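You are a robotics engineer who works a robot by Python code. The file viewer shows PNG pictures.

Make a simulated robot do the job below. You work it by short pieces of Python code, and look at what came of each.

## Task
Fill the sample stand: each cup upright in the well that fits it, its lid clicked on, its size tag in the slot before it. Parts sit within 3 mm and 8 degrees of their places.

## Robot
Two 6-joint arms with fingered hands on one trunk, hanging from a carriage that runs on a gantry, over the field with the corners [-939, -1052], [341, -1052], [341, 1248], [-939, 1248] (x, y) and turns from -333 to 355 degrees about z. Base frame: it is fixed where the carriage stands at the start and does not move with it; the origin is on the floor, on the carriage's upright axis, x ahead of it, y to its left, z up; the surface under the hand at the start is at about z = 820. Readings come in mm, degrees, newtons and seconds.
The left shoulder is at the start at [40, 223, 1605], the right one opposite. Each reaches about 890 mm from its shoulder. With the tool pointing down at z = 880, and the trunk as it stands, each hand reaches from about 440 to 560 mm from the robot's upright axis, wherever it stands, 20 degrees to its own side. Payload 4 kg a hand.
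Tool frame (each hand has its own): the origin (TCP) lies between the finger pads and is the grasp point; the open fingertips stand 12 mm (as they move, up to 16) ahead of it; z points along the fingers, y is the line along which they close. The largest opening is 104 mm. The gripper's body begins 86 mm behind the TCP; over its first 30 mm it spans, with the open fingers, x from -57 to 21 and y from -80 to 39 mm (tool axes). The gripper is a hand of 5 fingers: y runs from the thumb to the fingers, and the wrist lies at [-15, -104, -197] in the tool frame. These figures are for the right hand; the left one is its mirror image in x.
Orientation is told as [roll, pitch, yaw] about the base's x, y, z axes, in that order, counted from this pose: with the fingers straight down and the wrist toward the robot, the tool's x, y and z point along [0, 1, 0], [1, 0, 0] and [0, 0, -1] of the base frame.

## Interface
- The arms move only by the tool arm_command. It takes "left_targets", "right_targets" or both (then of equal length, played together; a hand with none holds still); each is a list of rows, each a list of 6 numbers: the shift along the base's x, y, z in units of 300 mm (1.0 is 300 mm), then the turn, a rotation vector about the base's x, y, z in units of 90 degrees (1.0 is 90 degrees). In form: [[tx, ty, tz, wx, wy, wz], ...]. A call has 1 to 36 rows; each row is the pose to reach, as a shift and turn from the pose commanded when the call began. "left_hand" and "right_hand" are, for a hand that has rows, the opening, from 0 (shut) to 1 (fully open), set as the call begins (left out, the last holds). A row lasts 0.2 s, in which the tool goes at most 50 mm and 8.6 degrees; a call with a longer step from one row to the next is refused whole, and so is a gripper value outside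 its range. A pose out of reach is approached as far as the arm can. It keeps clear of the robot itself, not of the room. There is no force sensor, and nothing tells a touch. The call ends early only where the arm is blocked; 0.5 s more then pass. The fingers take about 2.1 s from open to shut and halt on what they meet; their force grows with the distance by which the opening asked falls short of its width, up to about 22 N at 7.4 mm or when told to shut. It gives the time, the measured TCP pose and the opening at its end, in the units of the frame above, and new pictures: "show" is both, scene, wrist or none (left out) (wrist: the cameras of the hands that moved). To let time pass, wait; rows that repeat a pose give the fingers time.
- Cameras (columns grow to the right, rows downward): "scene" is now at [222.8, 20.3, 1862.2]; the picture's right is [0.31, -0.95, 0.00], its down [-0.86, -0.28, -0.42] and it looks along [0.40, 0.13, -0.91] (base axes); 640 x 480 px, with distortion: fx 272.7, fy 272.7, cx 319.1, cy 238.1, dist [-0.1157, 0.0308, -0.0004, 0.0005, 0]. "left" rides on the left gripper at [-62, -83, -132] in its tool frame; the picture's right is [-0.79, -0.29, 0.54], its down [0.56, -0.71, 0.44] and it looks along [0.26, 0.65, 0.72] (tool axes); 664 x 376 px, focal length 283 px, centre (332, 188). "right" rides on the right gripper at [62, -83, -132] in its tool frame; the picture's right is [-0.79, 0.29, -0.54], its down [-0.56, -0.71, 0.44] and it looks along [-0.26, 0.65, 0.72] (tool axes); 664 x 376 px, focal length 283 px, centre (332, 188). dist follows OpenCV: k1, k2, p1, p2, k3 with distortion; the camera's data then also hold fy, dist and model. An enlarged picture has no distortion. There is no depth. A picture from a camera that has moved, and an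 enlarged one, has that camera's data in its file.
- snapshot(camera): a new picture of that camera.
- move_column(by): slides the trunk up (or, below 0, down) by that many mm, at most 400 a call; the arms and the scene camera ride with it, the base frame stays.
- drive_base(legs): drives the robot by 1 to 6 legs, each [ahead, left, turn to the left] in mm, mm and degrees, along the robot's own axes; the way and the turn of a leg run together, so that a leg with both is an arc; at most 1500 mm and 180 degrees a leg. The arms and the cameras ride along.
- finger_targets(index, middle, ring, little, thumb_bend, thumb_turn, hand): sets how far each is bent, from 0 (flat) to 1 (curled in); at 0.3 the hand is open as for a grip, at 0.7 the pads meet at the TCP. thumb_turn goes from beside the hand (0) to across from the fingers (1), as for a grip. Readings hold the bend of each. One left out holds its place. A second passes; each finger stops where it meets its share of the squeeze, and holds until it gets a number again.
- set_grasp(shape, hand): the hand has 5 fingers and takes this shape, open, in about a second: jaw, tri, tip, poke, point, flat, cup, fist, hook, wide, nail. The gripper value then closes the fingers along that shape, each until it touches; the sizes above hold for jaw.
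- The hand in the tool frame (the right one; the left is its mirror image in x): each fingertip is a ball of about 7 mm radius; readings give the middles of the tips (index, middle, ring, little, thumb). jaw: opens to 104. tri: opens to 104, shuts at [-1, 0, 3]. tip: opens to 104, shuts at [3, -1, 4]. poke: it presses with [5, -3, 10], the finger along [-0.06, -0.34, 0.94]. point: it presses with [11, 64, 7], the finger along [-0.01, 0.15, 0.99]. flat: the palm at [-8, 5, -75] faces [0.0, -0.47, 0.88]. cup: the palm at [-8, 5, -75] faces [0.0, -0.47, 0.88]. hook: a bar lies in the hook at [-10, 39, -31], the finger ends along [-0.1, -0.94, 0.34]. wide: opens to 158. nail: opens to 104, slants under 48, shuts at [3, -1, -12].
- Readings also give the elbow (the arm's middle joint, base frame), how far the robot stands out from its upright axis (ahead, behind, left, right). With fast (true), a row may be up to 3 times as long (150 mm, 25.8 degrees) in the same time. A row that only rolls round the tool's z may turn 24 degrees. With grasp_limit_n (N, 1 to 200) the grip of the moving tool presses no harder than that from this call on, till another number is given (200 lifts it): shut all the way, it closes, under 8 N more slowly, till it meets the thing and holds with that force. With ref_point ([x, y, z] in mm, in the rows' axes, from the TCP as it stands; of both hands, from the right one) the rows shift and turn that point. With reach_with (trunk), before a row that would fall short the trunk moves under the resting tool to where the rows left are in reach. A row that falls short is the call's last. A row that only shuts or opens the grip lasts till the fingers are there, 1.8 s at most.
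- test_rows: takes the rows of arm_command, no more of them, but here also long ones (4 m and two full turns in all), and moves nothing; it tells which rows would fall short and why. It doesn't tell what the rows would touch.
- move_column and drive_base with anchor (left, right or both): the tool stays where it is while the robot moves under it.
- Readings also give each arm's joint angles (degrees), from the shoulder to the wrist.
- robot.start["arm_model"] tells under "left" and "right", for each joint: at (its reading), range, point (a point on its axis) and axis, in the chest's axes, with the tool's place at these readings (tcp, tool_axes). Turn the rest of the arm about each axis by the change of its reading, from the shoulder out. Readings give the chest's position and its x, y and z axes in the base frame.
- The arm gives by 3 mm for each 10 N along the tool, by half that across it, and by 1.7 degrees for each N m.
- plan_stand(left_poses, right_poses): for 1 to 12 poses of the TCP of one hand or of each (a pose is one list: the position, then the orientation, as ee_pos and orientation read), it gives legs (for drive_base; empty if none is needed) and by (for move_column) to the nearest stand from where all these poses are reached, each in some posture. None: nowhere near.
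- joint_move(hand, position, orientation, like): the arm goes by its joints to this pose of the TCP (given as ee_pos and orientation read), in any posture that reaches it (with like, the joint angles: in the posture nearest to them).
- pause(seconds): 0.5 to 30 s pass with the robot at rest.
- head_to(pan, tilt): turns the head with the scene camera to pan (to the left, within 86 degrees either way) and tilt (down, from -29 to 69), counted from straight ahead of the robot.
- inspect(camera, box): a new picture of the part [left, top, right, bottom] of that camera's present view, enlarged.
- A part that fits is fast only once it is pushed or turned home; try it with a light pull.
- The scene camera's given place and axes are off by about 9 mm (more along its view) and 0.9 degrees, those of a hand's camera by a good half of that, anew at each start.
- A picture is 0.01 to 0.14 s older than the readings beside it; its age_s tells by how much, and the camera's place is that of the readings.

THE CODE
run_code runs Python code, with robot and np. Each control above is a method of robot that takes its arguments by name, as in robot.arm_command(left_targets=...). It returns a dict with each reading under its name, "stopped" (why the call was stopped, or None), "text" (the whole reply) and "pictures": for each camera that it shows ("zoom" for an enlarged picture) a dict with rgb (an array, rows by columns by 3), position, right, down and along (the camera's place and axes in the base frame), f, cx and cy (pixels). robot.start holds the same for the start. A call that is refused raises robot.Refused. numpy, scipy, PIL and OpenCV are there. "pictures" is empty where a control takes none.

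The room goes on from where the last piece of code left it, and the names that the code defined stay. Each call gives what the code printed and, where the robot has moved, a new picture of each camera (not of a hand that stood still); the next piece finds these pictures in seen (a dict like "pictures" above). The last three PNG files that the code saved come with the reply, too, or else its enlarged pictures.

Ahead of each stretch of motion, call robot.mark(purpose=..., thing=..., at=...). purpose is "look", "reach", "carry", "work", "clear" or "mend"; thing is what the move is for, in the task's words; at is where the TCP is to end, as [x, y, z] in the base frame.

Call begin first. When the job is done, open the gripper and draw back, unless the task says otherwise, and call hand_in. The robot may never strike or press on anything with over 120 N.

Request:
begin()

```text
The code runs in /workdir/runs/start0.
clock: 0.0
left_ee_pos: [310.4, 442.7, 1070.3]
left_orientation: [0.1, 0.0, 0.0]
left_opening: 103.9
left_shape: jaw
left_bend: [0.3, 0.3, 0.3, 0.3, 0.3, 0.98]
left_fingertips: [[-10.2, 58.8, 3.3], [10.4, 59.2, 3.3], [30.8, 59.1, 0.0], [54.5, 54.2, -17.4], [0.6, -59.0, 2.3]]
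left_joint angles: [-37.7, 42.8, 0.0, 110.9, 18.8, -33.6, 26.0]
left_elbow: [-91.3, 457.8, 1386.0]
right_ee_pos: [622.9, 18.2, 1067.6]
right_orientation: [0.0, 0.0, 0.0]
right_opening: 103.5
right_shape: jaw
right_bend: [0.3, 0.3, 0.3, 0.3, 0.3, 0.98]
right_fingertips: [[12.0, 58.7, 2.9], [-9.9, 58.7, 4.7], [-30.7, 58.5, 0.6], [-54.3, 55.3, -17.3], [0.8, -58.6, 2.8]]
right_joint angles: [30.7, -17.2, 0.0, 51.4, 156.4, 47.3, -165.5]
right_elbow: [235.1, -120.5, 1335.6]
trunk travel left (down, up): [-778.0, 22.0]
robot x, y, heading: [-0.6, 1.3, -0.1]
stands out: [698.0, 163.0, 533.0, 292.0]
chest position: [-0.5, 0.0, 1604.4]
chest axes: [[1.0, 0.0, 0.0], [0.0, 1.0, 0.0], [0.0, 0.0, 1.0]]
head pan, tilt: [17.9, 65.0]
at 0 s; pictures: scene, right, left
```

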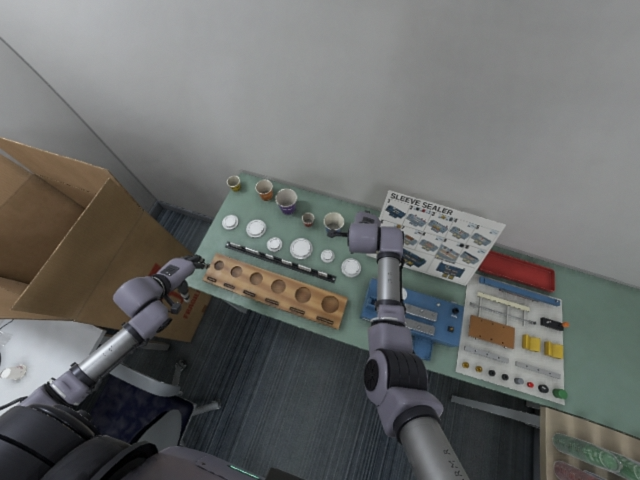

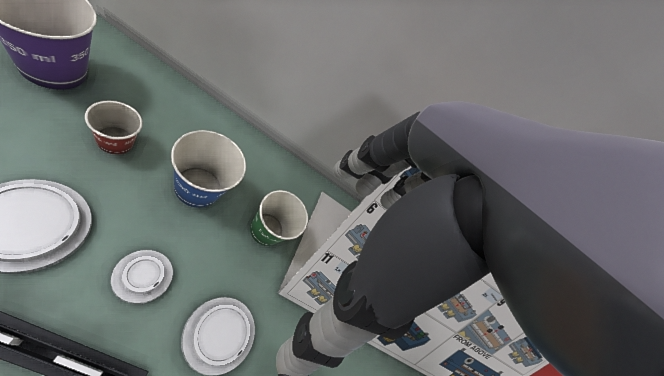

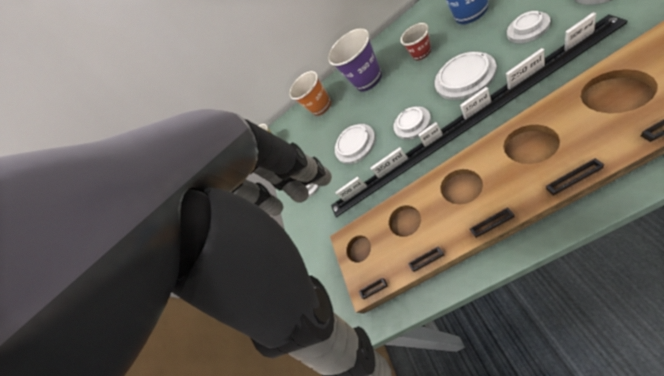

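```python
import numpy as np, json
from PIL import Image
print(robot.start.keys())
for k,v in robot.start['pictures'].items():
    print(k,{a:(b if a!='rgb' else b.shape) for a,b in v.items()})
print(robot.start['arm_model'])
z=robot.inspect(camera='scene',box=[190,160,390,340])
print({a:(b if a!='rgb' else b.shape) for a,b in z['pictures']['zoom'].items()})
print(z['text'])
Z0=z['pictures']['zoom']
```

```text
dict_keys(['stopped', 'text', 'clock', 'left_ee_pos', 'left_orientation', 'left_opening', 'left_shape', 'left_bend', 'left_fingertips', 'left_joint angles', 'left_elbow', 'right_ee_pos', 'right_orientation', 'right_opening', 'right_shape', 'right_bend', 'right_fingertips', 'right_joint angles', 'right_elbow', 'trunk travel left (down, up)', 'robot x, y, heading', 'stands out', 'chest position', 'chest axes', 'head pan, tilt', 'pictures', 'arm_model'])
scene {'position': array([ 222.8,   20.3, 1862.2]), 'right': array([ 0.308 , -0.9514,  0.    ]), 'down': array([-0.8626, -0.2792, -0.4219]), 'along': array([ 0.4014,  0.1299, -0.9066]), 'f': 272.7, 'cx': 319.1, 'cy': 238.1, 'fy': 272.7, 'dist': array([-0.1157,  0.0308, -0.0004,  0.0005,  0.    ]), 'model': 'radial', 'age_s': 0.04, 'rgb': (480, 640, 3)}
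right {'position': array([ 539. ,   79.2, 1199.9]), 'right': array([ 0.2887, -0.7884,  0.543 ]), 'down': array([-0.7059, -0.5585, -0.4357]), 'along': array([ 0.6468, -0.2575, -0.7179]), 'f': 282.8, 'cx': 332.0, 'cy': 188.0, 'age_s': 0.02, 'rgb': (376, 664, 3)}
left {'position': array([ 227. ,  381. , 1203.8]), 'right': array([-0.2879, -0.7888, -0.543 ]), 'down': array([-0.7064,  0.5577, -0.4357]), 'along': array([ 0.6466,  0.2582, -0.7178]), 'f': 282.8, 'cx': 332.0, 'cy': 188.0, 'age_s': 0.029, 'rgb': (376, 664, 3)}
{'left': {'at': [-37.7, 42.83, 0.0, 110.9, 18.84, -33.65, 25.96], 'range': [[-66.0, 170.0], [-23.0, 147.0], [0.0, 0.0], [2.0, 144.0], [-164.0, 164.0], [-115.0, 115.0], [-172.0, 172.0]], 'point': [[40.0, 152.3, 0.0], [40.0, 223.0, 0.0], [-6.3, 293.2, -59.9], [-90.4, 456.9, -218.2], [-5.7, 452.2, -277.2], [205.0, 457.5, -337.2], [238.2, 457.5, -381.1]], 'axis': [[0.0, -1.0, 0.0], [0.7912, 0.0, -0.6116], [0.0, 0.0, 0.0], [-0.4157, -0.7334, -0.5378], [-0.8991, 0.2425, 0.3643], [-0.3493, -0.8992, -0.2636], [-0.6024, 0.0, 0.7982]], 'slides': [False, False, False, False, False, False, False], 'tcp': [309.6, 442.5, -534.4], 'tool_axes': [[-0.0002, 1.0, -0.0002], [1.0, 0.0002, 0.0007], [0.0007, -0.0002, -1.0]]}, 'right': {'at': [30.68, -17.21, 0.0, 51.44, 156.42, 47.32, -165.47], 'range': [[-66.0, 170.0], [-23.0, 147.0], [0.0, 0.0], [2.0, 144.0], [-164.0, 164.0], [-115.0, 115.0], [-172.0, 172.0]], 'point': [[40.0, -152.4, 0.0], [40.0, -223.0, 0.0], [90.3, -192.5, -84.8], [233.8, -121.2, -267.3], [325.6, -96.0, -307.5], [518.1, 3.3, -340.7], [551.2, 3.3, -384.7]], 'axis': [[0.0, -1.0, 0.0], [-0.86, 0.0, -0.5102], [0.0, 0.0, 0.0], [0.1509, -0.9552, -0.2544], [0.9763, 0.1844, -0.1132], [-0.2003, 0.968, -0.1511], [0.6018, -0.0001, -0.7986]], 'slides': [False, False, False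, False, False, False, False], 'tcp': [622.5, 18.3, -538.0], 'tool_axes': [[0.0001, 1.0, 0.0], [1.0, -0.0001, 0.0], [0.0, 0.0, -1.0]]}}
{'position': array([ 222.8,   20.3, 1862.2]), 'right': array([ 0.308 , -0.9514,  0.    ]), 'down': array([-0.8626, -0.2792, -0.4219]), 'along': array([ 0.4014,  0.1299, -0.9066]), 'f': 698.7, 'cx': 399.6, 'cy': 207.2, 'age_s': 0.04, 'rgb': (480, 640, 3)}
2.56 times; it has an f, cx and cy of its own
at 0 s; pictures: 002_zoom.png
```

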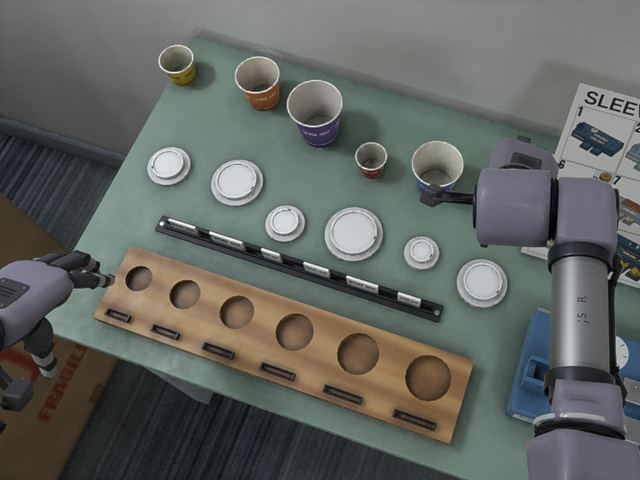

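```python
import os
def zoom(cam,box,name=None):
    z=robot.inspect(camera=cam,box=box)['pictures']['zoom']
    if name: Image.fromarray(z['rgb']).save(name)
    return z
ZA=zoom('scene',[215,165,325,247],'za.png')
ZB=zoom('scene',[195,235,295,310],'zb.png')
ZC=zoom('scene',[270,240,380,335],'zc.png')
```

```text
at 0 s; pictures: za.png, zb.png, zc.png
```

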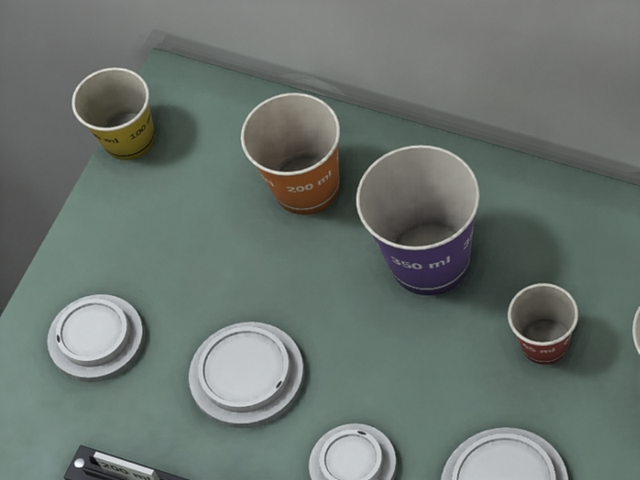

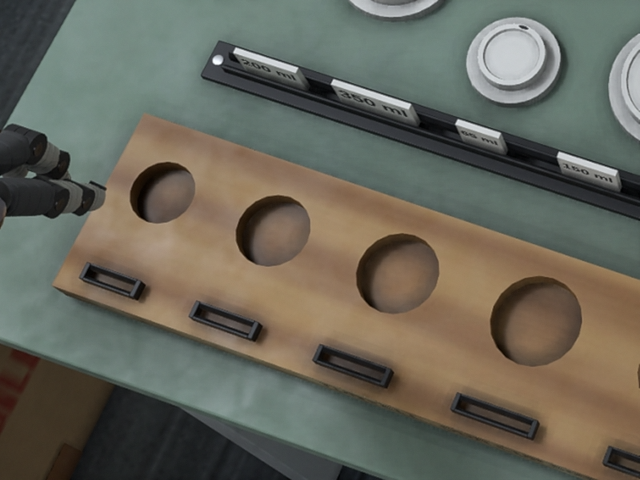

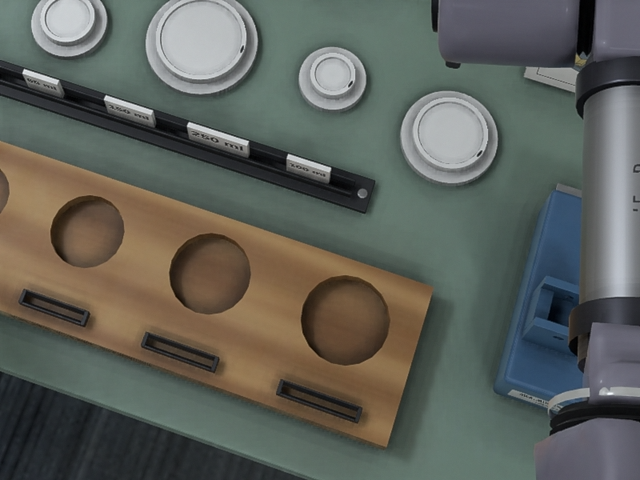

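```python
LA=zoom('left',[320,90,520,230],'la.png')
LB=zoom('left',[440,0,664,130],'lb.png')
LC=zoom('left',[280,0,500,125],'lc.png')
```

```text
at 0 s; pictures: la.png, lb.png, lc.png
```

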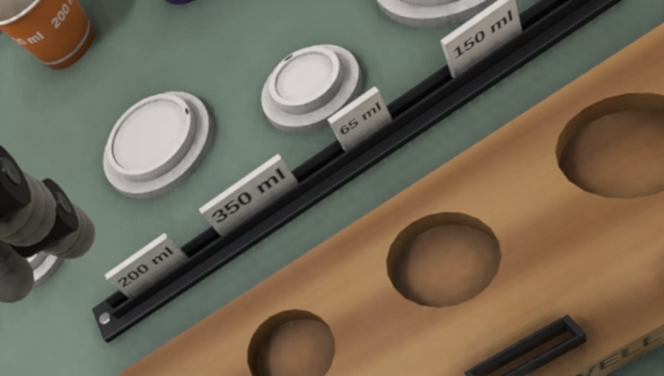

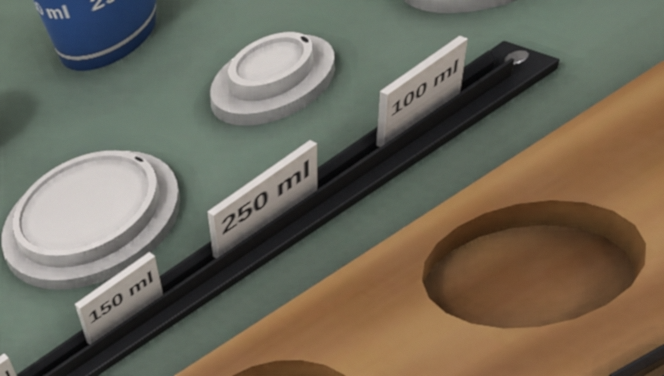

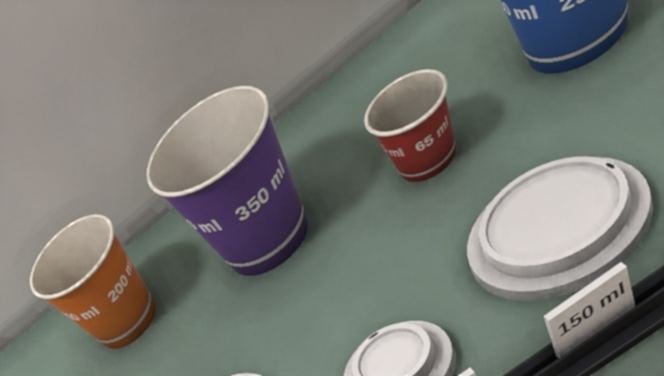

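```python
LD=zoom('left',[330,200,530,330],'ld.png')
LE=zoom('left',[480,90,664,240],'le.png')
RA=zoom('right',[70,90,330,260],'ra.png')
```

```text
at 0 s; pictures: ld.png, le.png, ra.png
```

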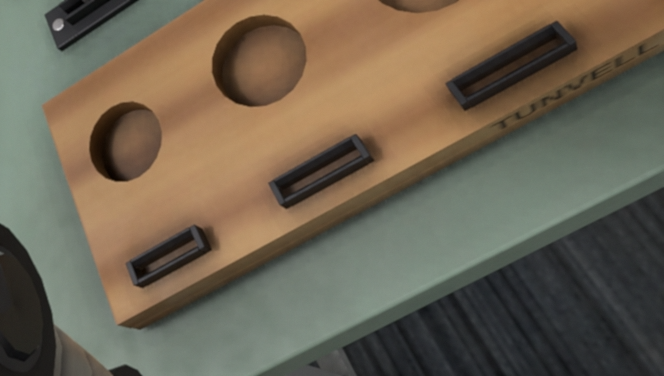

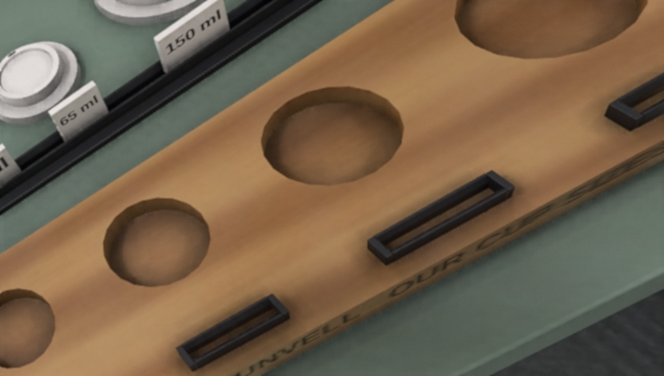

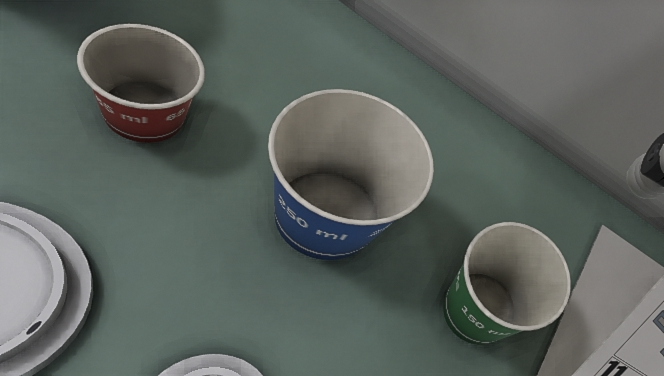

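```python
import cv2
from scipy.spatial.transform import Rotation as Rot
from scipy.optimize import least_squares
from scipy import ndimage as ndi
def ray(p,u,v):
    x=(u-p['cx'])/p['f']; y=(v-p['cy'])/p.get('fy',p['f'])
    if 'dist' in p and p['dist'] is not None:
        q=cv2.undistortPoints(np.array([[[x,y]]],float),np.eye(3),np.array(p['dist']))[0,0]; x,y=q
    d=np.array(p['right'])*x+np.array(p['down'])*y+np.array(p['along'])
    return np.array(p['position'],float),d/np.linalg.norm(d)
def hit(p,u,v,z):
    o,d=ray(p,u,v); return o+d*(z-o[2])/d[2]
def proj(p,P):
    P=np.atleast_2d(P)-np.array(p['position'])
    zz=P@np.array(p['along']); x=P@np.array(p['right'])/zz; y=P@np.array(p['down'])/zz
    if 'dist' in p and p['dist'] is not None:
        k1,k2,p1,p2,k3=p['dist']; r2=x*x+y*y; k=1+k1*r2+k2*r2*r2+k3*r2**3
        x,y=x*k+2*p1*x*y+p2*(r2+2*x*x), y*k+p1*(r2+2*y*y)+2*p2*x*y
    return np.stack([p['cx']+p['f']*x,p['cy']+p.get('fy',p['f'])*y],1)
def tri(obs):
    A=np.zeros((3,3));b=np.zeros(3);R=[]
    for p,u,v in obs:
        o,d=ray(p,u,v);M=np.eye(3)-np.outer(d,d);A+=M;b+=M@o;R.append((o,M))
    X=np.linalg.solve(A,b)
    return X,[round(float(np.linalg.norm(M@(X-o))),1) for o,M in R]
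np.set_printoptions(precision=1,suppress=True,linewidth=160)
S0=robot.start['pictures']
print('stand corner back-left',tri([(ZB,145,114),(LD,43,105)]))
print('stand corner front-left',tri([(ZB,53,286),(LD,118,323)]))
print('well1',tri([(ZB,162.5,192.5),(LD,125.5,141.5)]))
print('well2',tri([(ZB,273,231),(LD,259,60)]))
print('well3',tri([(ZB,398,273),(LE,157,242)]))
print('well4',tri([(ZB,536,321),(LE,332,135)]))
print('well5',tri([(ZC,210,273),(LB,534,263)]))
print('rail screw L',tri([(ZB,218,60),(LD,58,24)]))
print('rail screw R',tri([(ZC,362,194),(LB,516,57)]))
print('red rim',tri([(ZA,543,313),(LC,406,103),(RA,141,65)]))
print('red rim',tri([(LC,406,103),(RA,141,65)]))
print('purple rim',tri([(ZA,418,197),(LC,209,141)]))
print('orange rim',tri([(ZA,291,134),(LC,72,256)]))
print('blue rim',tri([(Z0,437,163),(RA,351,157)]))
print('tag250 TL',tri([(ZC,188,123),(LB,209,210)]),tri([(ZC,249,143),(LB,316,143)]))
for n,(u,v) in dict(a=(197,30),b=(50,322),c=(540,480)).items(): print(n,hit(Z0,u,v,820))
```

```text
stand corner back-left (array([487.7, 559. , 815.1]), [1.0, 1.0])
stand corner front-left (array([366.4, 575.8, 782.3]), [2.5, 2.5])
well1 (array([440.9, 522. , 812. ]), [2.9, 2.9])
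well2 (array([434.2, 434.2, 827.2]), [4.6, 4.6])
well3 (array([429.7, 343.6, 836.6]), [5.8, 5.8])
well4 (array([425.8, 248.7, 843.7]), [5.8, 5.8])
well5 (array([423.6, 148.3, 846.8]), [6.1, 6.1])
rail screw L (array([542.2, 535.8, 802.9]), [1.2, 1.2])
rail screw R (array([526.2,  58. , 826.8]), [3.9, 3.9])
red rim (array([734.5, 235.8, 863.9]), [3.7, 3.2, 2.5])
red rim (array([730.6, 235.7, 865.2]), [1.7, 1.7])
purple rim (array([780.4, 344.3, 904.4]), [1.8, 1.8])
orange rim (array([816.6, 465.8, 884.5]), [0.3, 0.3])
blue rim (array([771.1, 133.4, 840.3]), [1.0, 1.0])
tag250 TL (array([530. , 202.4, 858.3]), [4.1, 4.1]) (array([528.8, 151.6, 856.3]), [5.0, 5.0])
a [914.7 641.5 820. ]
b [335.5 618.4 820. ]
c [ 345.9 -145.4  820. ]
at 0 s; pictures: none, as the robot has not moved
```

```python
AM=robot.start['arm_model']
R0=np.array([[0,1,0],[1,0,0],[0,0,-1.]]).T   # columns: tool axes in base
def Rtool(rpy): return Rot.from_euler('xyz',rpy,degrees=True).as_matrix()@R0
def rpy_of(R): return Rot.from_matrix(R@R0.T).as_euler('xyz',degrees=True)
def fk(h,q,full=False):
    m=AM[h]; R=np.eye(3); t=np.zeros(3); pts=[]
    for i in range(7):
        a=np.array(m['axis'][i]); p=np.array(m['point'][i])
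        pts.append(R@p+t)
        if np.linalg.norm(a)<.5: continue
        Ri=Rot.from_rotvec(a/np.linalg.norm(a)*np.radians(q[i]-m['at'][i])).as_matrix()
        t=R@(p-Ri@p)+t; R=R@Ri
    P=R@np.array(m['tcp'])+t; RR=R@np.array(m['tool_axes']).T
    return (P,RR,np.array(pts)) if full else (P,RR)
IDX=[0,1,3,4,5,6]
def ik(h,P,R,q0):
    m=AM[h]; rg=np.array(m['range'])[IDX]
    def f(x):
        q=np.zeros(7);q[IDX]=x; p,r=fk(h,q)
        return np.r_[p-P,200*Rot.from_matrix(r@R.T).as_rotvec()]
    s=least_squares(f,np.clip(np.array(q0)[IDX],rg[:,0]+.1,rg[:,1]-.1),bounds=(rg[:,0],rg[:,1]),max_nfev=40)
    q=np.zeros(7);q[IDX]=s.x
    return q,np.linalg.norm(s.fun)
import time
t=time.time()
for h in ['right','left']:
  for dz in [-450,-550]:
    print(h,'tcp z rel chest',dz)
    for y in [-450,-300,-150,0,150,300,450]:
        row=[]
        for x in [250,350,450,550,650,750]:
            q,e=ik(h,np.array([x,y,dz]),Rtool([0,0,0]),AM[h]['at'])
            row.append(('%4.0f/%4.0f/%4.0f'%(q[3],q[4],q[5])) if e<1 else '      --      ')
        print('%5d'%y,' | '.join(row))
print(time.time()-t)
```

```text
right tcp z rel chest -450
 -450       --       |       --       |       --       |       --       |       --       |       --      
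 -300       --       |       --       |       --       |       --       |       --       |       --      
 -150       --       |       --       |       --       |       --       |       --       |       --      
    0       --       |       --       |       --       |       --       |   63/ 161/  61 |       --      
  150       --       |       --       |       --       |       --       |       --       |       --      
  300       --       |       --       |       --       |       --       |       --       |       --      
  450       --       |       --       |       --       |       --       |       --       |       --      
right tcp z rel chest -550
 -450       --       |       --       |       --       |       --       |       --       |       --      
 -300       --       |       --       |       --       |       --       |       --       |       --      
 -150       --       |       --       |       --       |       --       |       --       |       --      
    0       --       |       --       |       --       |       --       |   36/ 158/  40 |       --      
  150       --       |       --       |       --       |       --       |       --       |       --      
  300       --       |       --       |       --       |       --       |       --       |       --      
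  450       --       |       --       |       --       |       --       |       --       |       --      
left tcp z rel chest -450
 -450       --       |       --       |       --       |       --       |       --       |       --      
 -300       --       |       --       |       --       |       --       |       --       |       --      
 -150       --       |       --       |       --       |       --       |       --       |       --      
    0       --       |       --       |       --       |       --       |       --       |       --      
  150       --       |       --       |       --       |   93/ -19/ -69 |   68/ -16/ -62 |       --      
  300  141/   3/ -59 |  131/   6/ -71 |  116/   6/ -75 |   97/   5/ -73 |   71/   4/ -64 |       --      
  450       --       |  119/  15/ -33 |  108/  32/ -58 |   88/  28/ -65 |   59/  23/ -59 |       --      
left tcp z rel chest -550
 -450       --       |       --       |       --       |       --       |       --       |       --      
 -300       --       |       --       |       --       |       --       |       --       |       --      
 -150       --       |       --       |       --       |       --       |       --       |       --      
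    0       --       |       --       |       --       |       --       |   17/ -47/ -32 |       --      
  150       --       |       --       |   96/ -19/ -53 |   77/ -18/ -52 |   46/ -18/ -42 |       --      
  300  122/   3/ -44 |  113/   4/ -53 |  100/   5/ -57 |   80/   4/ -55 |   50/   4/ -45 |       --      
  450  109/   8/ -22 |  104/  26/ -38 |   91/  29/ -48 |   70/  27/ -50 |   20/  30/ -35 |       --      
15.901019096374512
at 0 s; pictures: none, as the robot has not moved
```

```python
def rod(a,th):
    K=np.array([[0,-a[2],a[1]],[a[2],0,-a[0]],[-a[1],a[0],0]]); return np.eye(3)+np.sin(th)*K+(1-np.cos(th))*K@K
_M={}
for h in AM:
    m=AM[h]; ax=np.array(m['axis'],float); n=np.linalg.norm(ax,axis=1); ax[n>.5]/=n[n>.5,None]
    U,_,Vt=np.linalg.svd(np.array(m['tool_axes']).T)
    _M[h]=(ax,np.array(m['point'],float),np.array(m['at'],float),np.array(m['tcp'],float),U@Vt,np.array(m['range'],float))
def fk(h,q):
    ax,pt,at,tcp,TA,rg=_M[h]; R=np.eye(3); t=np.zeros(3); ps=[];as_=[]
    for i in IDX:
        ps.append(R@pt[i]+t); as_.append(R@ax[i])
        Ri=rod(ax[i],np.radians(q[i]-at[i])); t=R@(pt[i]-Ri@pt[i])+t; R=R@Ri
    return R@tcp+t,R@TA,np.array(ps),np.array(as_)
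def ik(h,P,R,q0,it=60):
    rg=_M[h][5]; q=np.array(q0,float)
    for k in range(it):
        p,r,ps,a=fk(h,q)
        e=np.r_[P-p,200*cv2.Rodrigues(R@r.T)[0].ravel()]
        if np.linalg.norm(e)<.05: break
        J=np.r_[np.cross(a,p-ps).T,200*a.T]
        dq=np.degrees(np.linalg.solve(J.T@J+25*np.eye(6),J.T@e)); m=np.abs(dq).max()
        if m>15: dq*=15/m
        q[IDX]+=dq; q=np.clip(q,rg[:,0],rg[:,1])
    return q,np.linalg.norm(e)
t=time.time()
for yaw in [0,-45,-90]:
  for dz in [-400,-500,-600]:
    print('left yaw',yaw,'tcp z rel chest',dz)
    for y in [-150,0,150,300,450,600]:
        row=[]
        for x in [250,350,450,550,650,750]:
            q,e=ik('left',np.array([x,y,dz]),Rtool([0,0,yaw]),AM['left']['at'])
            row.append(('%4.0f %4.0f %4.0f %4.0f %4.0f'%(q[1],q[3],q[4],q[5],q[6])) if e<1 else '           --           ')
        print('%5d'%y,'|'.join(row))
print(time.time()-t)
```

```text
95   30  -72    3|  21   67   23  -67   -9|           --           
  600            --           |           --           |  68   94   64  -41    5|  44   71   50  -62  -15|           --           |           --           
left yaw 0 tcp z rel chest -500
 -150            --           |           --           |           --           |           --           |           --           |           --           
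    0            --           |           --           |           --           |           --           |           --           |           --           
  150            --           |           --           |           --           | -18   86  -18  -60    1| -13   59  -16  -53    8|           --           
  300   11  131    2  -51    9|   8  123    5  -62    5|   6  109    5  -66    2|   4   89    4  -64   -0|   3   62    4  -55   -2|           --           
  450            --           |  48  113   24  -39   27|  34  100   30  -54    7|  25   80   27  -58   -5|  18   47   24  -50  -16|           --           
  600            --           |  68   93   59  -19    9|  49   79   58  -44  -13|  37   51   49  -51  -29|           --           |           --           
left yaw 0 tcp z rel chest -600
 -150            --           |           --           |           --           |           --           |           --           |           --           
    0            --           |           --           |           --           |           --           |           --           |           --           
  150            --           | -22  100  -17  -41   -6| -18   86  -19  -44    2| -14   65  -19  -42    9| -10   24  -24  -27   22|           --           
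  300    7  111    3  -37    4|   6  103    4  -45    2|   4   90    5  -48   -0|   3   69    5  -45   -2|   3   28    5  -30   -5|           --           
  450   36  101   19  -22   17|  31   95   27  -35    4|  25   81   29  -42   -6|  20   57   29  -41  -16|           --           |           --           
  600   55   84   77  -13  -23|  47   73   68  -29  -25|  38   53   62  -39  -36|           --           |           --           |           --           
left yaw -45 tcp z rel chest -400
 -150            --           |           --           |           --           |           --           |           --           |           --           
    0            --           |           --           |           --           |           --           | -22   61    4  -72  -35|           --           
  150            --           | -18  136   11 -102  -47| -12  119   14  -99  -41|  -8   99   17  -92  -39|  -5   71   20  -81  -41|           --           
  300            --           |  48  135   53  -63  -14|  28  118   50  -84  -27|  18   97   43  -88  -37|  12   66   38  -82  -48|           --           
  450            --           |           --           |  56  102   79  -65  -38|  36   79   62  -82  -49|  25   31   48  -77  -70|           --           
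  600            --           |  79   66  -41   55   80|  58   69   89  -76  -66|           --           |           --           |           --           
left yaw -45 tcp z rel chest -500
 -150            --           |           --           |           --           |           --           |           --           |           --           
    0            --           |           --           |           --           |           --           | -19   40    8  -54  -39|           --           
  150  -16  134   17  -79  -57| -12  122   16  -82  -50|  -9  106   17  -81  -46|  -6   85   19  -76  -45|  -5   54   23  -65  -48|           --           
  300   40  131   45  -48  -27|  29  120   47  -65  -34|  21  104   45  -75  -40|  15   82   41  -76  -48|  11   45   39  -67  -60|           --           
  450   78   99  -16   16   55|  60  105   83  -43  -47|  42   88   70  -66  -52|  30   62   59  -73  -63|           --           |           --           
  600            --           |  63   72  105  -59  -78|  47   47   79  -75  -83|           --           |           --           |           --           
left yaw -45 tcp z rel chest -600
 -150            --           |           --           |           --           |           --           |           --           |           --           
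    0            --           |           --           |           --           | -21   53    6  -49  -45|           --           |           --           
  150  -10  115   23  -61  -59|  -8  104   21  -65  -54|  -7   88   22  -64  -51|  -5   65   24  -59  -52|           --           |           --           
  300   25  112   48  -49  -49|  20  102   47  -59  -50|  16   85   45  -63  -54|  12   59   43  -61  -62|           --           |           --           
  450   51   97   87  -37  -66|  41   86   76  -52  -64|  32   66   67  -62  -70|           --           |           --           |           --           
  600   55   60  111  -56  -98|  46   39   90  -67  -98|           --           |           --           |           --           |           --           
left yaw -90 tcp z rel chest -400
 -150            --           |           --           |           --           |           --           |           --           |           --           
    0            --           |           --           |           --           | -21   74   19 -102  -73|           --           |           --           
  150            --           |           --           |           --           |  -2   82   38 -110  -74|  -2   32   36  -91  -88|           --           
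  300            --           |  43  123   80  -92  -60|  26  103   68 -108  -68|  17   75   54 -109  -81|           --           |           --           
  450            --           |  68  103  103  -80  -83|  43   82   80 -105  -85|  28   42   54 -107 -103|           --           |           --           
  600            --           |           --           |           --           |           --           |           --           |           --           
left yaw -90 tcp z rel chest -500
 -150            --           |           --           |           --           |           --           |           --           |           --           
    0            --           |           --           |           --           | -18   57   22  -86  -80|           --           |           --           
  150   -6  128   33 -107  -82|  -4  113   35 -107  -79|  -3   94   35 -104  -80|  -2   65   35  -95  -85|           --           |           --           
  300   43  124   72  -77  -72|  29  109   66  -94  -76|  20   88   58 -100  -83|  14   55   48  -97  -95|           --           |           --           
  450   70  104  105  -60  -96|  48   90   85  -88  -92|  34   65   68 -100 -100|           --           |           --           |           --           
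  600   65   69  105  -85 -118|  48   44   75 -101 -123|           --           |           --           |           --           |           --           
left yaw -90 tcp z rel chest -600
 -150            --           |           --           |           --           |           --           |           --           |           --           
    0            --           |           --           | -20   65   18  -80  -87|           --           |           --           |           --           
  150   -4  109   33  -91  -91|  -3   94   34  -92  -89|  -2   73   35  -88  -91|  -2   25   38  -72 -102|           --           |           --           
  300   26  105   62  -80  -89|  20   89   57  -88  -92|  15   65   51  -89  -98|           --           |           --           |           --           
  450   45   85   84  -76 -105|  35   67   72  -88 -108|           --           |           --           |           --           |           --           
  600   45   27   74  -91 -141|           --           |           --           |           --           |           --           |           --           
8.064245462417603
at 0 s; pictures: none, as the robot has not moved
```

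```python
def mosaic(cam,box,mag):
    """undistorted high-res composite of the camera's present view"""
    W,H=(640,480) if cam=='scene' else (664,376)
    w,h=W/mag,H/mag
    l,t,r,b=box
    nx=max(1,int(np.ceil((r-l-w*.1)/(w*.9)))); ny=max(1,int(np.ceil((b-t-h*.1)/(h*.9))))
    xs=np.linspace(l,r-w,nx) if nx>1 else [max(0,min(W-w,(l+r-w)/2))]
    ys=np.linspace(t,b-h,ny) if ny>1 else [max(0,min(H-h,(t+b-h)/2))]
    zs=[robot.inspect(camera=cam,box=[float(x),float(y),float(x+w),float(y+h)])['pictures']['zoom'] for y in ys for x in xs]
    f=float(np.median([z['f'] for z in zs]))
    ext=np.array([[(-z['cx'])/z['f'],(-z['cy'])/z['f'],(W-1-z['cx'])/z['f'],(H-1-z['cy'])/z['f']] for z in zs])
    x0,y0=ext[:,0].min(),ext[:,1].min(); x1,y1=ext[:,2].max(),ext[:,3].max()
    MW,MH=int((x1-x0)*f)+1,int((y1-y0)*f)+1; cx,cy=-x0*f,-y0*f
    acc=np.zeros((MH,MW,3),np.float32); ws=np.zeros((MH,MW),np.float32)
    yy,xx=np.mgrid[:H,:W]; wt=(np.minimum(np.minimum(xx+1,W-xx),np.minimum(yy+1,H-yy)).clip(0,25).astype(np.float32))**2
    for z in zs:
        s=f/z['f']; A=np.array([[s,0,cx-s*z['cx']],[0,s,cy-s*z['cy']]])
        ww=cv2.warpAffine(wt,A,(MW,MH)); acc+=cv2.warpAffine(z['rgb'].astype(np.float32),A,(MW,MH),flags=cv2.INTER_CUBIC,borderMode=cv2.BORDER_REPLICATE)*ww[...,None]; ws+=ww
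    out={k:np.array(zs[0][k],float) for k in ['position','right','down','along']}
    out.update(f=f,cx=cx,cy=cy,rgb=(acc/np.maximum(ws,1e-6)[...,None]).clip(0,255).astype(np.uint8),cam=cam,n=len(zs))
    return out
t=time.time()
V={}
V['s0']=mosaic('scene',[195,165,375,340],6); print(time.time()-t,V['s0']['n'],V['s0']['rgb'].shape)
V['l0']=mosaic('left',[250,0,664,330],4); print(time.time()-t,V['l0']['n'],V['l0']['rgb'].shape)
V['r0']=mosaic('right',[0,0,400,376],4); print(time.time()-t,V['r0']['n'],V['r0']['rgb'].shape)
for k in V: Image.fromarray(V[k]['rgb']).save(k+'.png')
```

```text
6.577727317810059 6 (1058, 1088, 3)
17.21261954307556 12 (1320, 1655, 3)
29.606388807296753 15 (1504, 1600, 3)
at 0 s; pictures: s0.png, l0.png, r0.png
```

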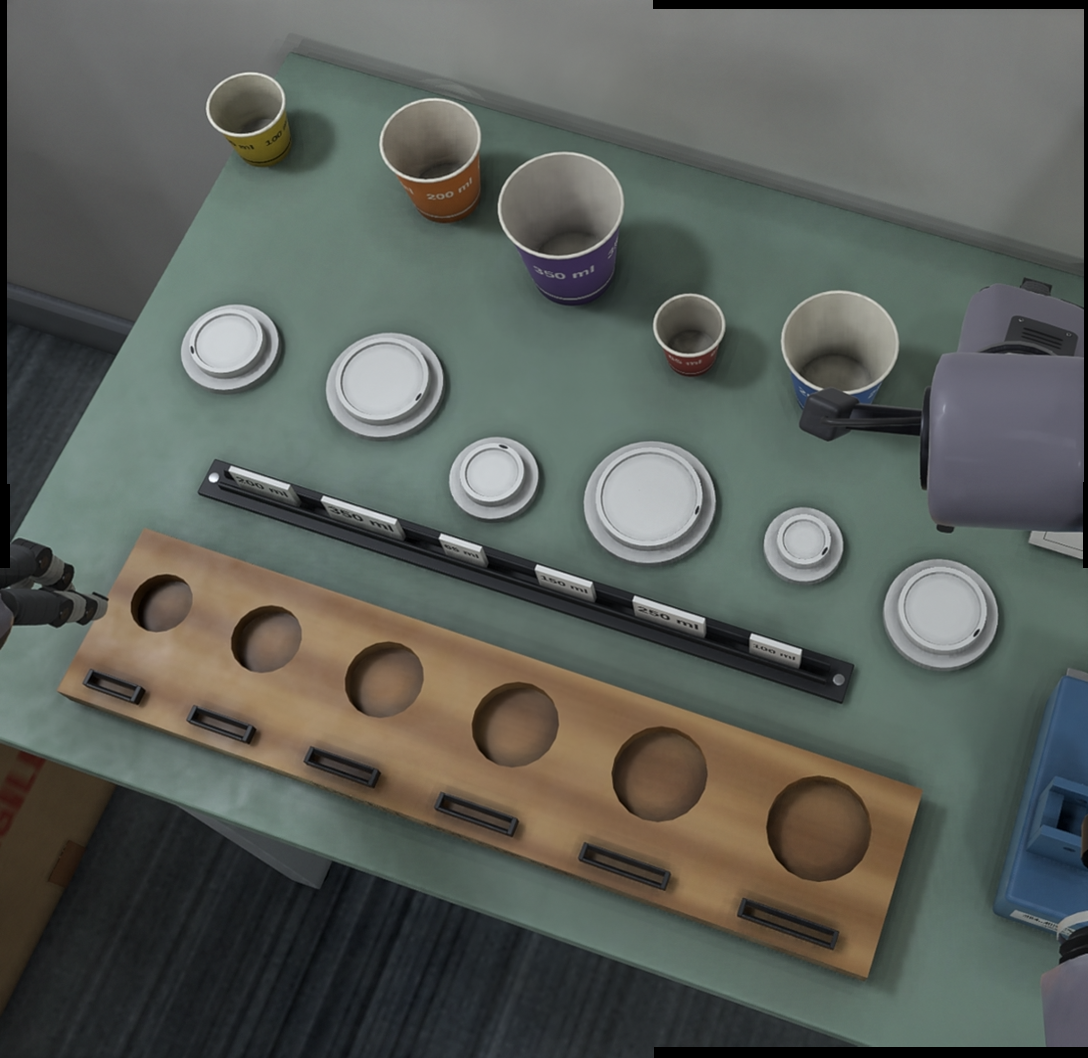

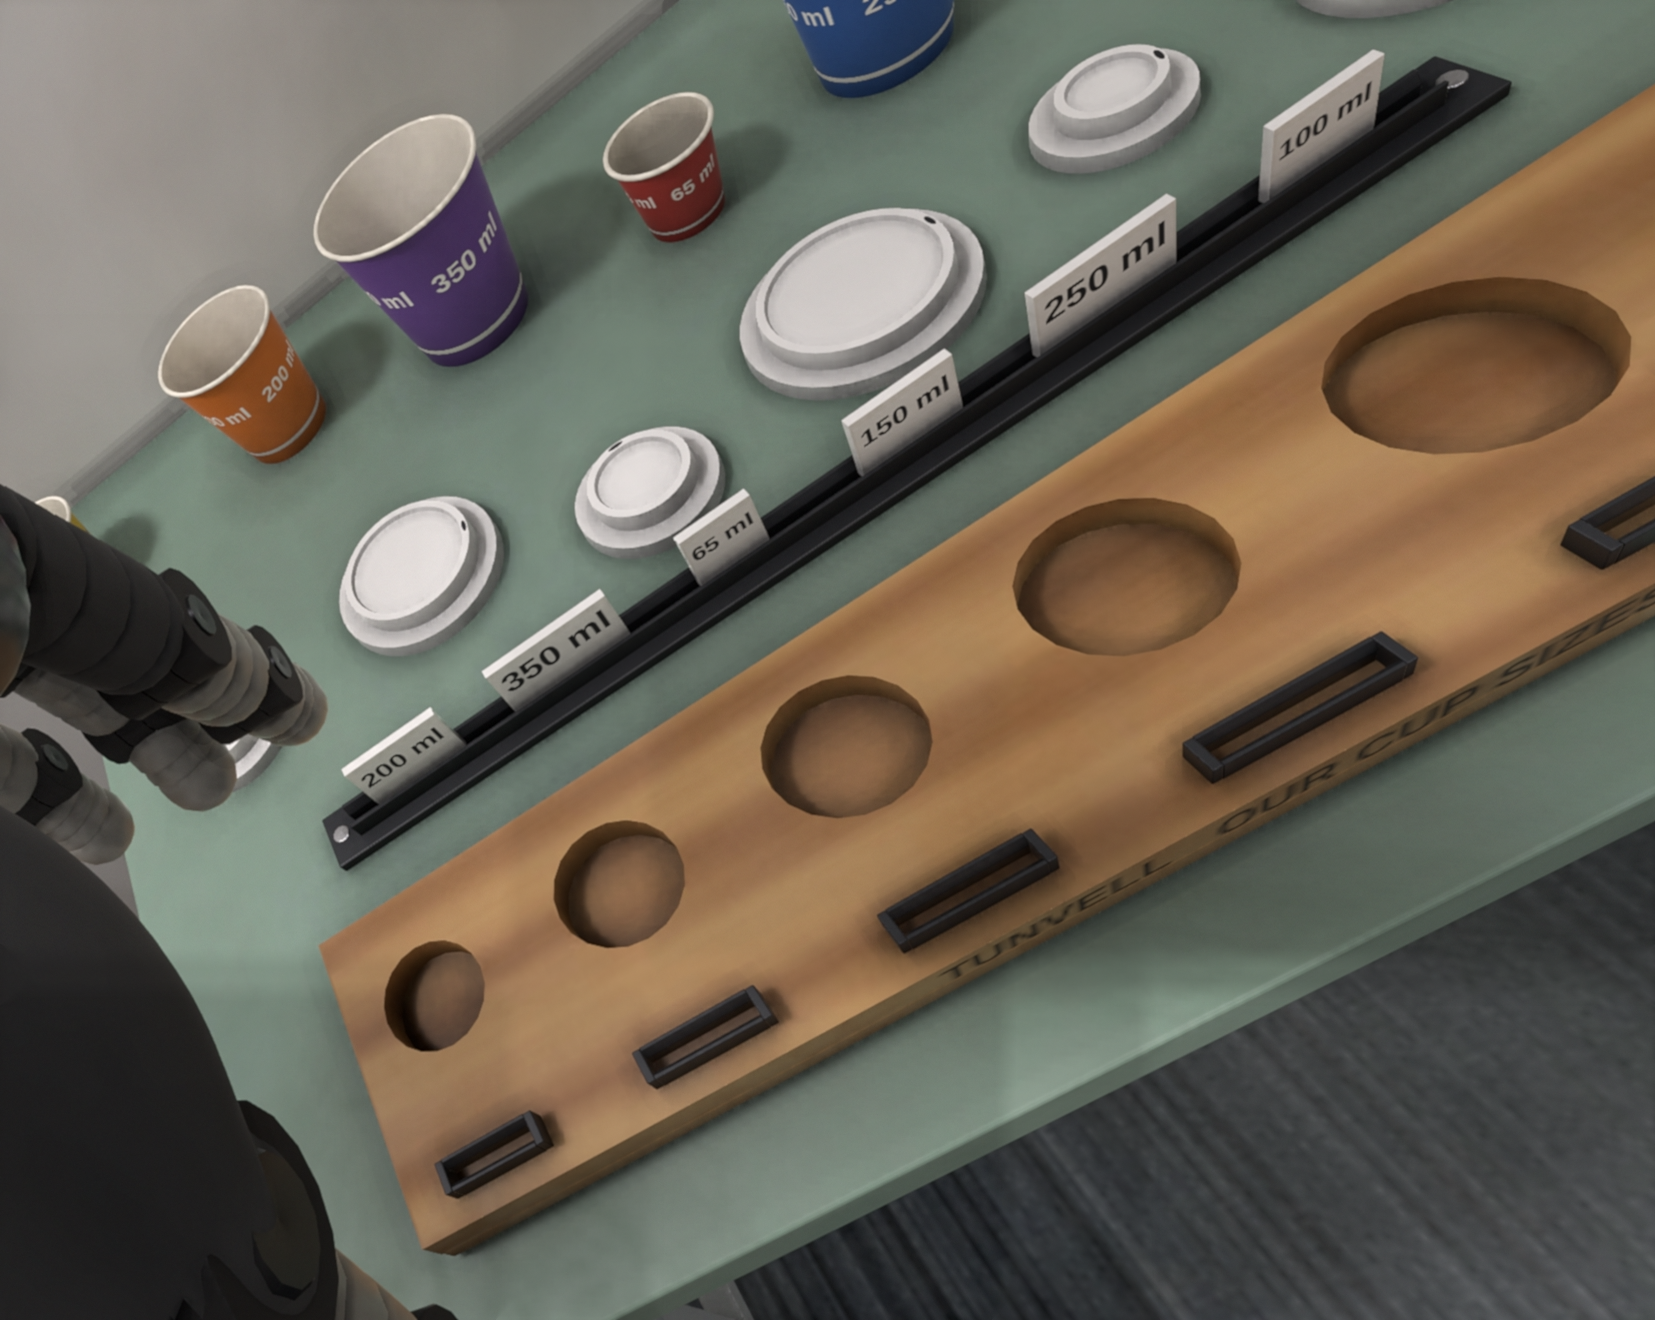

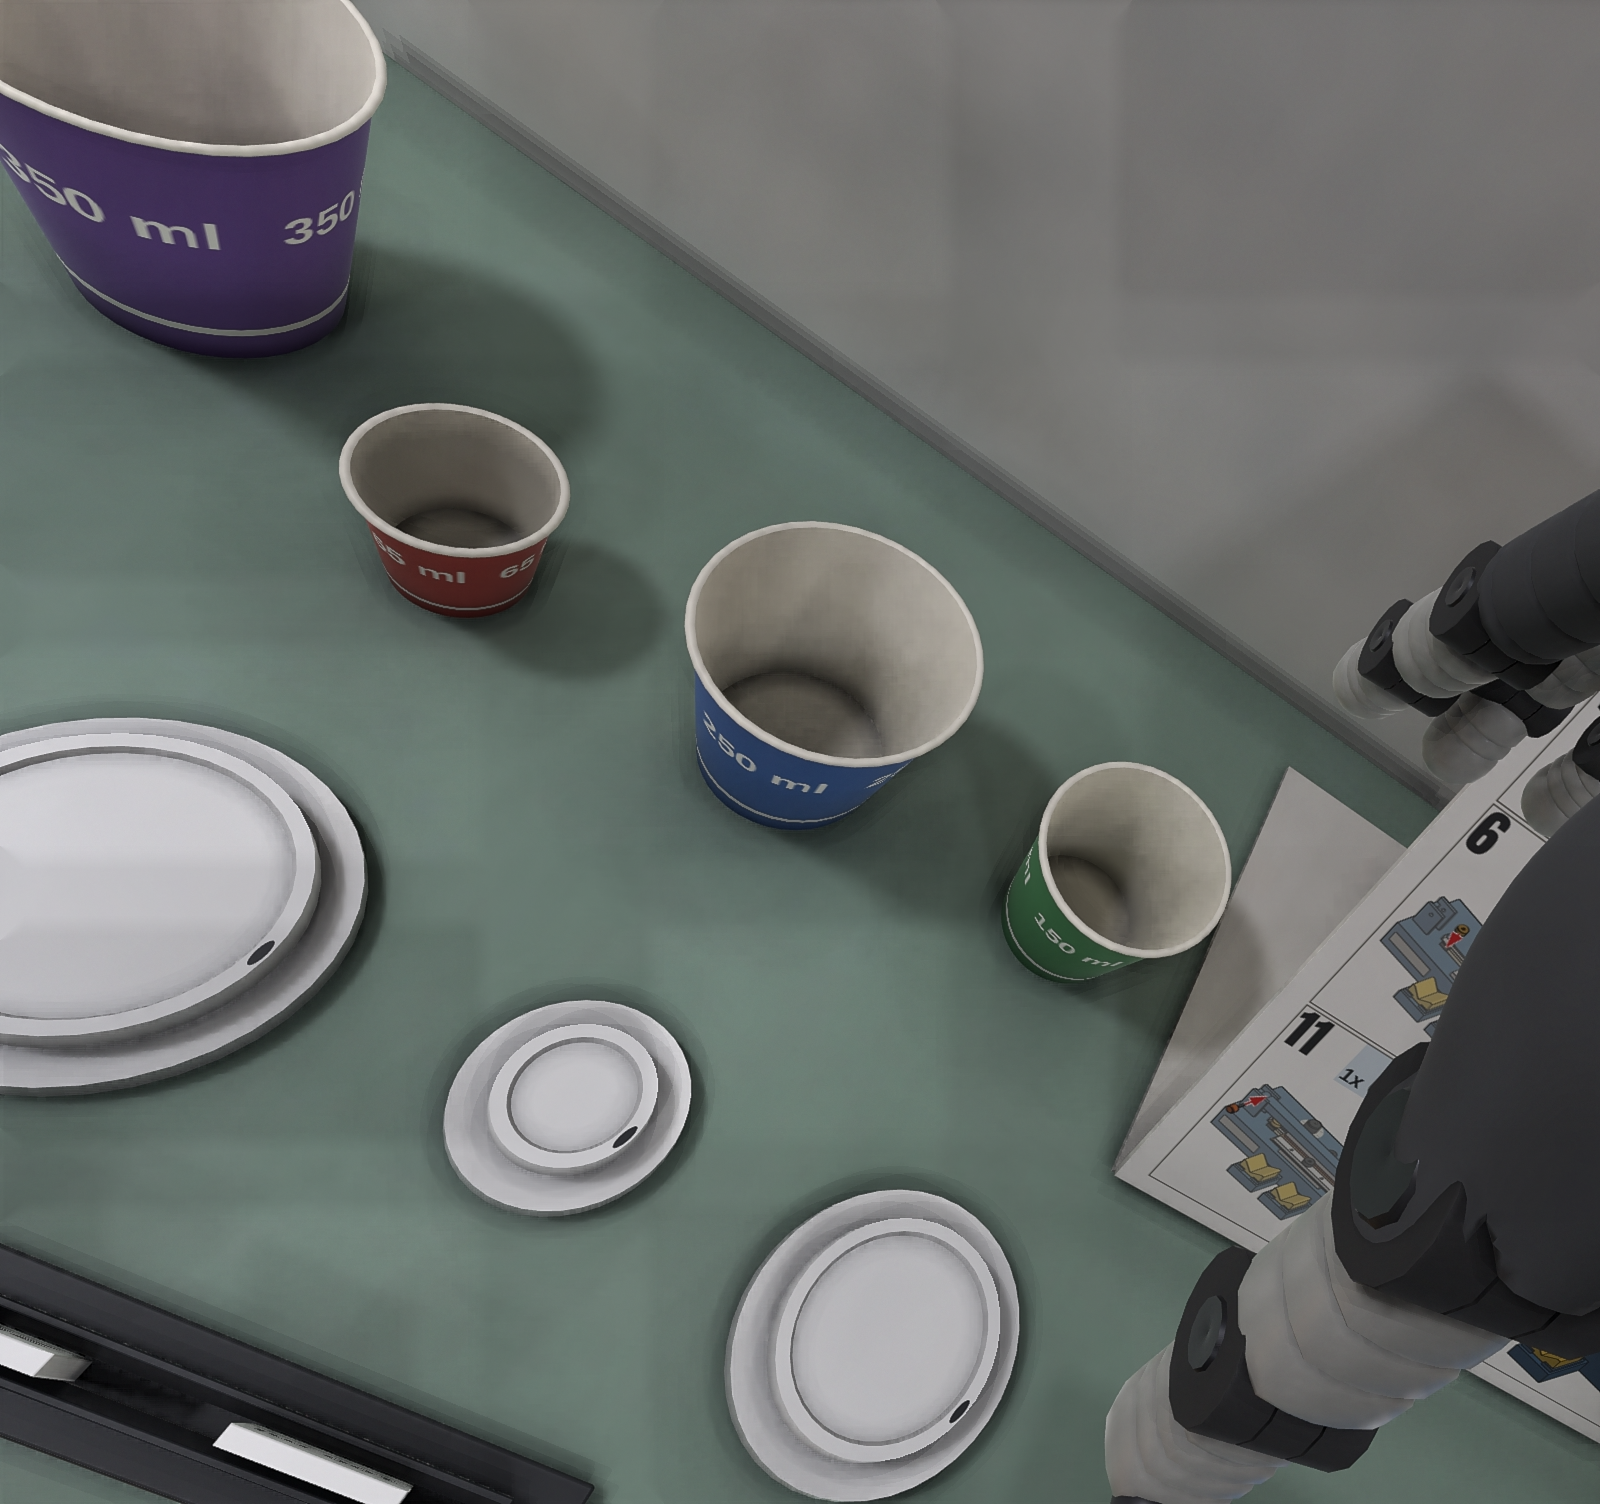

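```python
np.set_printoptions(precision=2,suppress=True,linewidth=170)
P={}; PR={}      # parameters, priors (mean, sigma)
def par(n,v,s=None):
    P[n]=np.atleast_1d(np.array(v,float)).copy()
    if s is not None: PR[n]=(P[n].copy(),np.broadcast_to(np.array(s,float),P[n].shape).copy())
par('m_scene',np.zeros(6),[5,5,9,.6,.6,.6]); par('m_left',np.zeros(6),[3,3,5,.35,.35,.35]); par('m_right',np.zeros(6),[3,3,5,.35,.35,.35])
def addview(k):
    par('v_'+k,np.zeros(6),[.5,.5,.5,.06,.06,.06])
for k in V: addview(k)
def campose(v,d):
    R=np.stack([v['right'],v['down'],v['along']],1); U,_,Vt=np.linalg.svd(R); R=U@Vt
    return np.array(v['position'])+R@d[:3], R@cv2.Rodrigues(np.radians(d[3:6]))[0]
def cal(k,Q=None):
    Q=Q or P
    v=V[k] if isinstance(k,str) else k
    d=Q['m_'+v['cam']]+(Q['v_'+k] if isinstance(k,str) and 'v_'+k in Q else 0)
    o,R=campose(v,d); w=dict(v); w.update(position=o,right=R[:,0],down=R[:,1],along=R[:,2]); return w
def rays(w,uv):
    uv=np.atleast_2d(uv); d=np.outer((uv[:,0]-w['cx'])/w['f'],w['right'])+np.outer((uv[:,1]-w['cy'])/w['f'],w['down'])+w['along']
    return d/np.linalg.norm(d,axis=1)[:,None]
def circ_dist(w,uv,c,r):
    """signed miss distance (mm) of the pixel rays from a level circle, and range"""
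    d=rays(w,uv); o=w['position']; t=(c[2]-o[2])/d[:,2]; X=o+d*t[:,None]
    e=X[:,:2]-c[:2]; rho=np.linalg.norm(e,axis=1); u=np.c_[e/rho[:,None],np.zeros(len(e))]
    tg=np.c_[-u[:,1],u[:,0],np.zeros(len(e))]; n=np.cross(d,tg); n/=np.linalg.norm(n,axis=1)[:,None]
    return np.abs((n*u).sum(1))*(rho-r),t
OBS={}   # key -> (view, deps, function(w,Q)->residuals)
def obs_pt(k,name,fn,deps,uv,s=1.2):
    uv=np.array(uv,float); OBS[(k,name)]=(k,deps,lambda w,Q:(proj(w,fn(Q))[0]-uv)/s)
def solve(free=None,keys=None,iters=12,verbose=True):
    keys=list(OBS) if keys is None else keys
    dep={key:set(OBS[key][1])|({'m_'+V[OBS[key][0]]['cam'],'v_'+OBS[key][0]} if OBS[key][0] else set()) for key in keys}
    names=[n for n in P if any(n in d for d in dep.values()) and (free is None or n in free)]
    off={};N=0
    for n in names: off[n]=N; N+=len(P[n])
    for it in range(iters):
        W={k:cal(k) for k in set(OBS[key][0] for key in keys) if k}; W[None]=None
        r0={key:OBS[key][2](W[OBS[key][0]],P) for key in keys}
        ro={};M=0
        for key in keys: ro[key]=M; M+=len(r0[key])
        J=np.zeros((M,N)); r=np.concatenate([r0[k] for k in keys])
        for n in names:
            ks=[key for key in keys if n in dep[key]]
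            for i in range(len(P[n])):
                P[n][i]+=1e-3
                W2=W
                if n[:2] in('m_','v_'): W2={k:cal(k) for k in set(OBS[key][0] for key in ks)}
                for key in ks: J[ro[key]:ro[key]+len(r0[key]),off[n]+i]=(OBS[key][2](W2[OBS[key][0]],P)-r0[key])/1e-3
                P[n][i]-=1e-3
        wt=1/(1+(r/2.5)**2) if it>=2 else 1/np.sqrt(1+(r/5)**2)
        H=J.T@(J*wt[:,None]); g=J.T@(wt*r)
        for n in names:
            sl=slice(off[n],off[n]+len(P[n]))
            if n in PR: H[sl,sl]+=np.diag(1/PR[n][1]**2); g[sl]+=(P[n]-PR[n][0])/PR[n][1]**2
        H+=np.eye(N)*1e-6
        dx=-np.linalg.solve(H,g)
        for n in names: P[n]+=dx[off[n]:off[n]+len(P[n])]
        if np.abs(dx).max()<.01 and it>=3: break
    C=np.sqrt(np.diag(np.linalg.inv(H)))
    global SD,RES
    SD={n:C[off[n]:off[n]+len(P[n])] for n in names}; RES=r0
    if verbose: print('iters',it+1,'rms',np.sqrt(np.mean(r**2)).round(2),'n',M,'worst',[(k,round(float(np.sqrt(np.mean(r0[k]**2))),1)) for k in sorted(keys,key=lambda k:-np.mean(r0[k]**2))[:5]])
def show(*ns):
    for n in ns: print(n,P[n],'+-',SD.get(n))
par('zt',[820],[4]); par('zs',[842],[15]); par('zsip',[834],[15]); par('zscrew',[825],[15])
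def xy_z(name,zn): return (lambda Q:np.r_[Q[name],Q[zn]]),[name,zn]
pts={'SBL':('zs',{'s0':(146,529),'l0':(319,946)}),'SFL':('zs',{'s0':(58,690),'l0':(425,1248)}),'SBR':('zs',{'s0':(921,792)}),'SFR':('zs',{'s0':(866,977)}),
'scL':('zscrew',{'s0':(213,478),'l0':(341,834)}),'scR':('zscrew',{'s0':(838,680),'l0':(1452,78)}),
'sipb':('zsip',{'s0':(418,398),'l0':(464,525)}),'sipc':('zsip',{'s0':(502,446),'l0':(615,446)}),
'sipd':('zsip',{'s0':(697,510),'l0':(930,220),'r0':(261,952)}),'sipe':('zsip',{'s0':(826,549),'l0':(1159,54),'r0':(625,1137)}),'sipf':('zsip',{'s0':(976,633),'r0':(960,1411)})}
for n,(zn,ob) in pts.items():
    par(n,hit(V['s0'],*ob['s0'],P[zn][0])[:2]); fn,deps=xy_z(n,zn)
    for k,uv in ob.items(): obs_pt(k,n,fn,deps,uv)
obs_pt('l0','SFLb',*xy_z('SFL','zt'),(461,1253),2)
solve(); show('m_scene','m_left','m_right','zt','zs','zsip','zscrew',*pts)
```

```text
iters 4 rms 0.48 n 46 worst [(('s0', 'sipe'), 1.2), (('l0', 'SFLb'), 1.1), (('s0', 'SBL'), 0.8), (('l0', 'SFL'), 0.6), (('s0', 'SFL'), 0.6)]
m_scene [ 1.31  1.3  -6.75 -0.26 -0.11 -0.58] +- [4.52 4.36 6.21 0.26 0.26 0.25]
m_left [-0.92 -1.17  2.67  0.15  0.22 -0.11] +- [2.51 2.61 3.34 0.28 0.24 0.22]
m_right [-1.22  1.1  -0.07 -0.07 -0.08 -0.01] +- [2.6  2.55 3.21 0.32 0.32 0.28]
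zt [819.65] +- [3.31]
zs [845.43] +- [3.26]
zsip [839.01] +- [3.63]
zscrew [829.61] +- [3.67]
SBL [468.96 542.3 ] +- [3.67 3.6 ]
SFL [347.17 542.26] +- [3.36 3.53]
SBR [464.24 -16.3 ] +- [3.32 3.24]
SFR [344.36 -15.59] +- [3.24 3.23]
scL [522.39 522.36] +- [3.68 3.52]
scR [523.07  57.07] +- [3.37 2.96]
sipb [624.07 406.25] +- [3.79 3.03]
sipc [607.55 333.71] +- [3.62 2.78]
sipd [605.73 186.38] +- [3.52 2.7 ]
sipe [605.06  92.46] +- [3.53 2.84]
sipf [581.41 -22.39] +- [3.52 3.33]
at 0 s; pictures: none, as the robot has not moved
```

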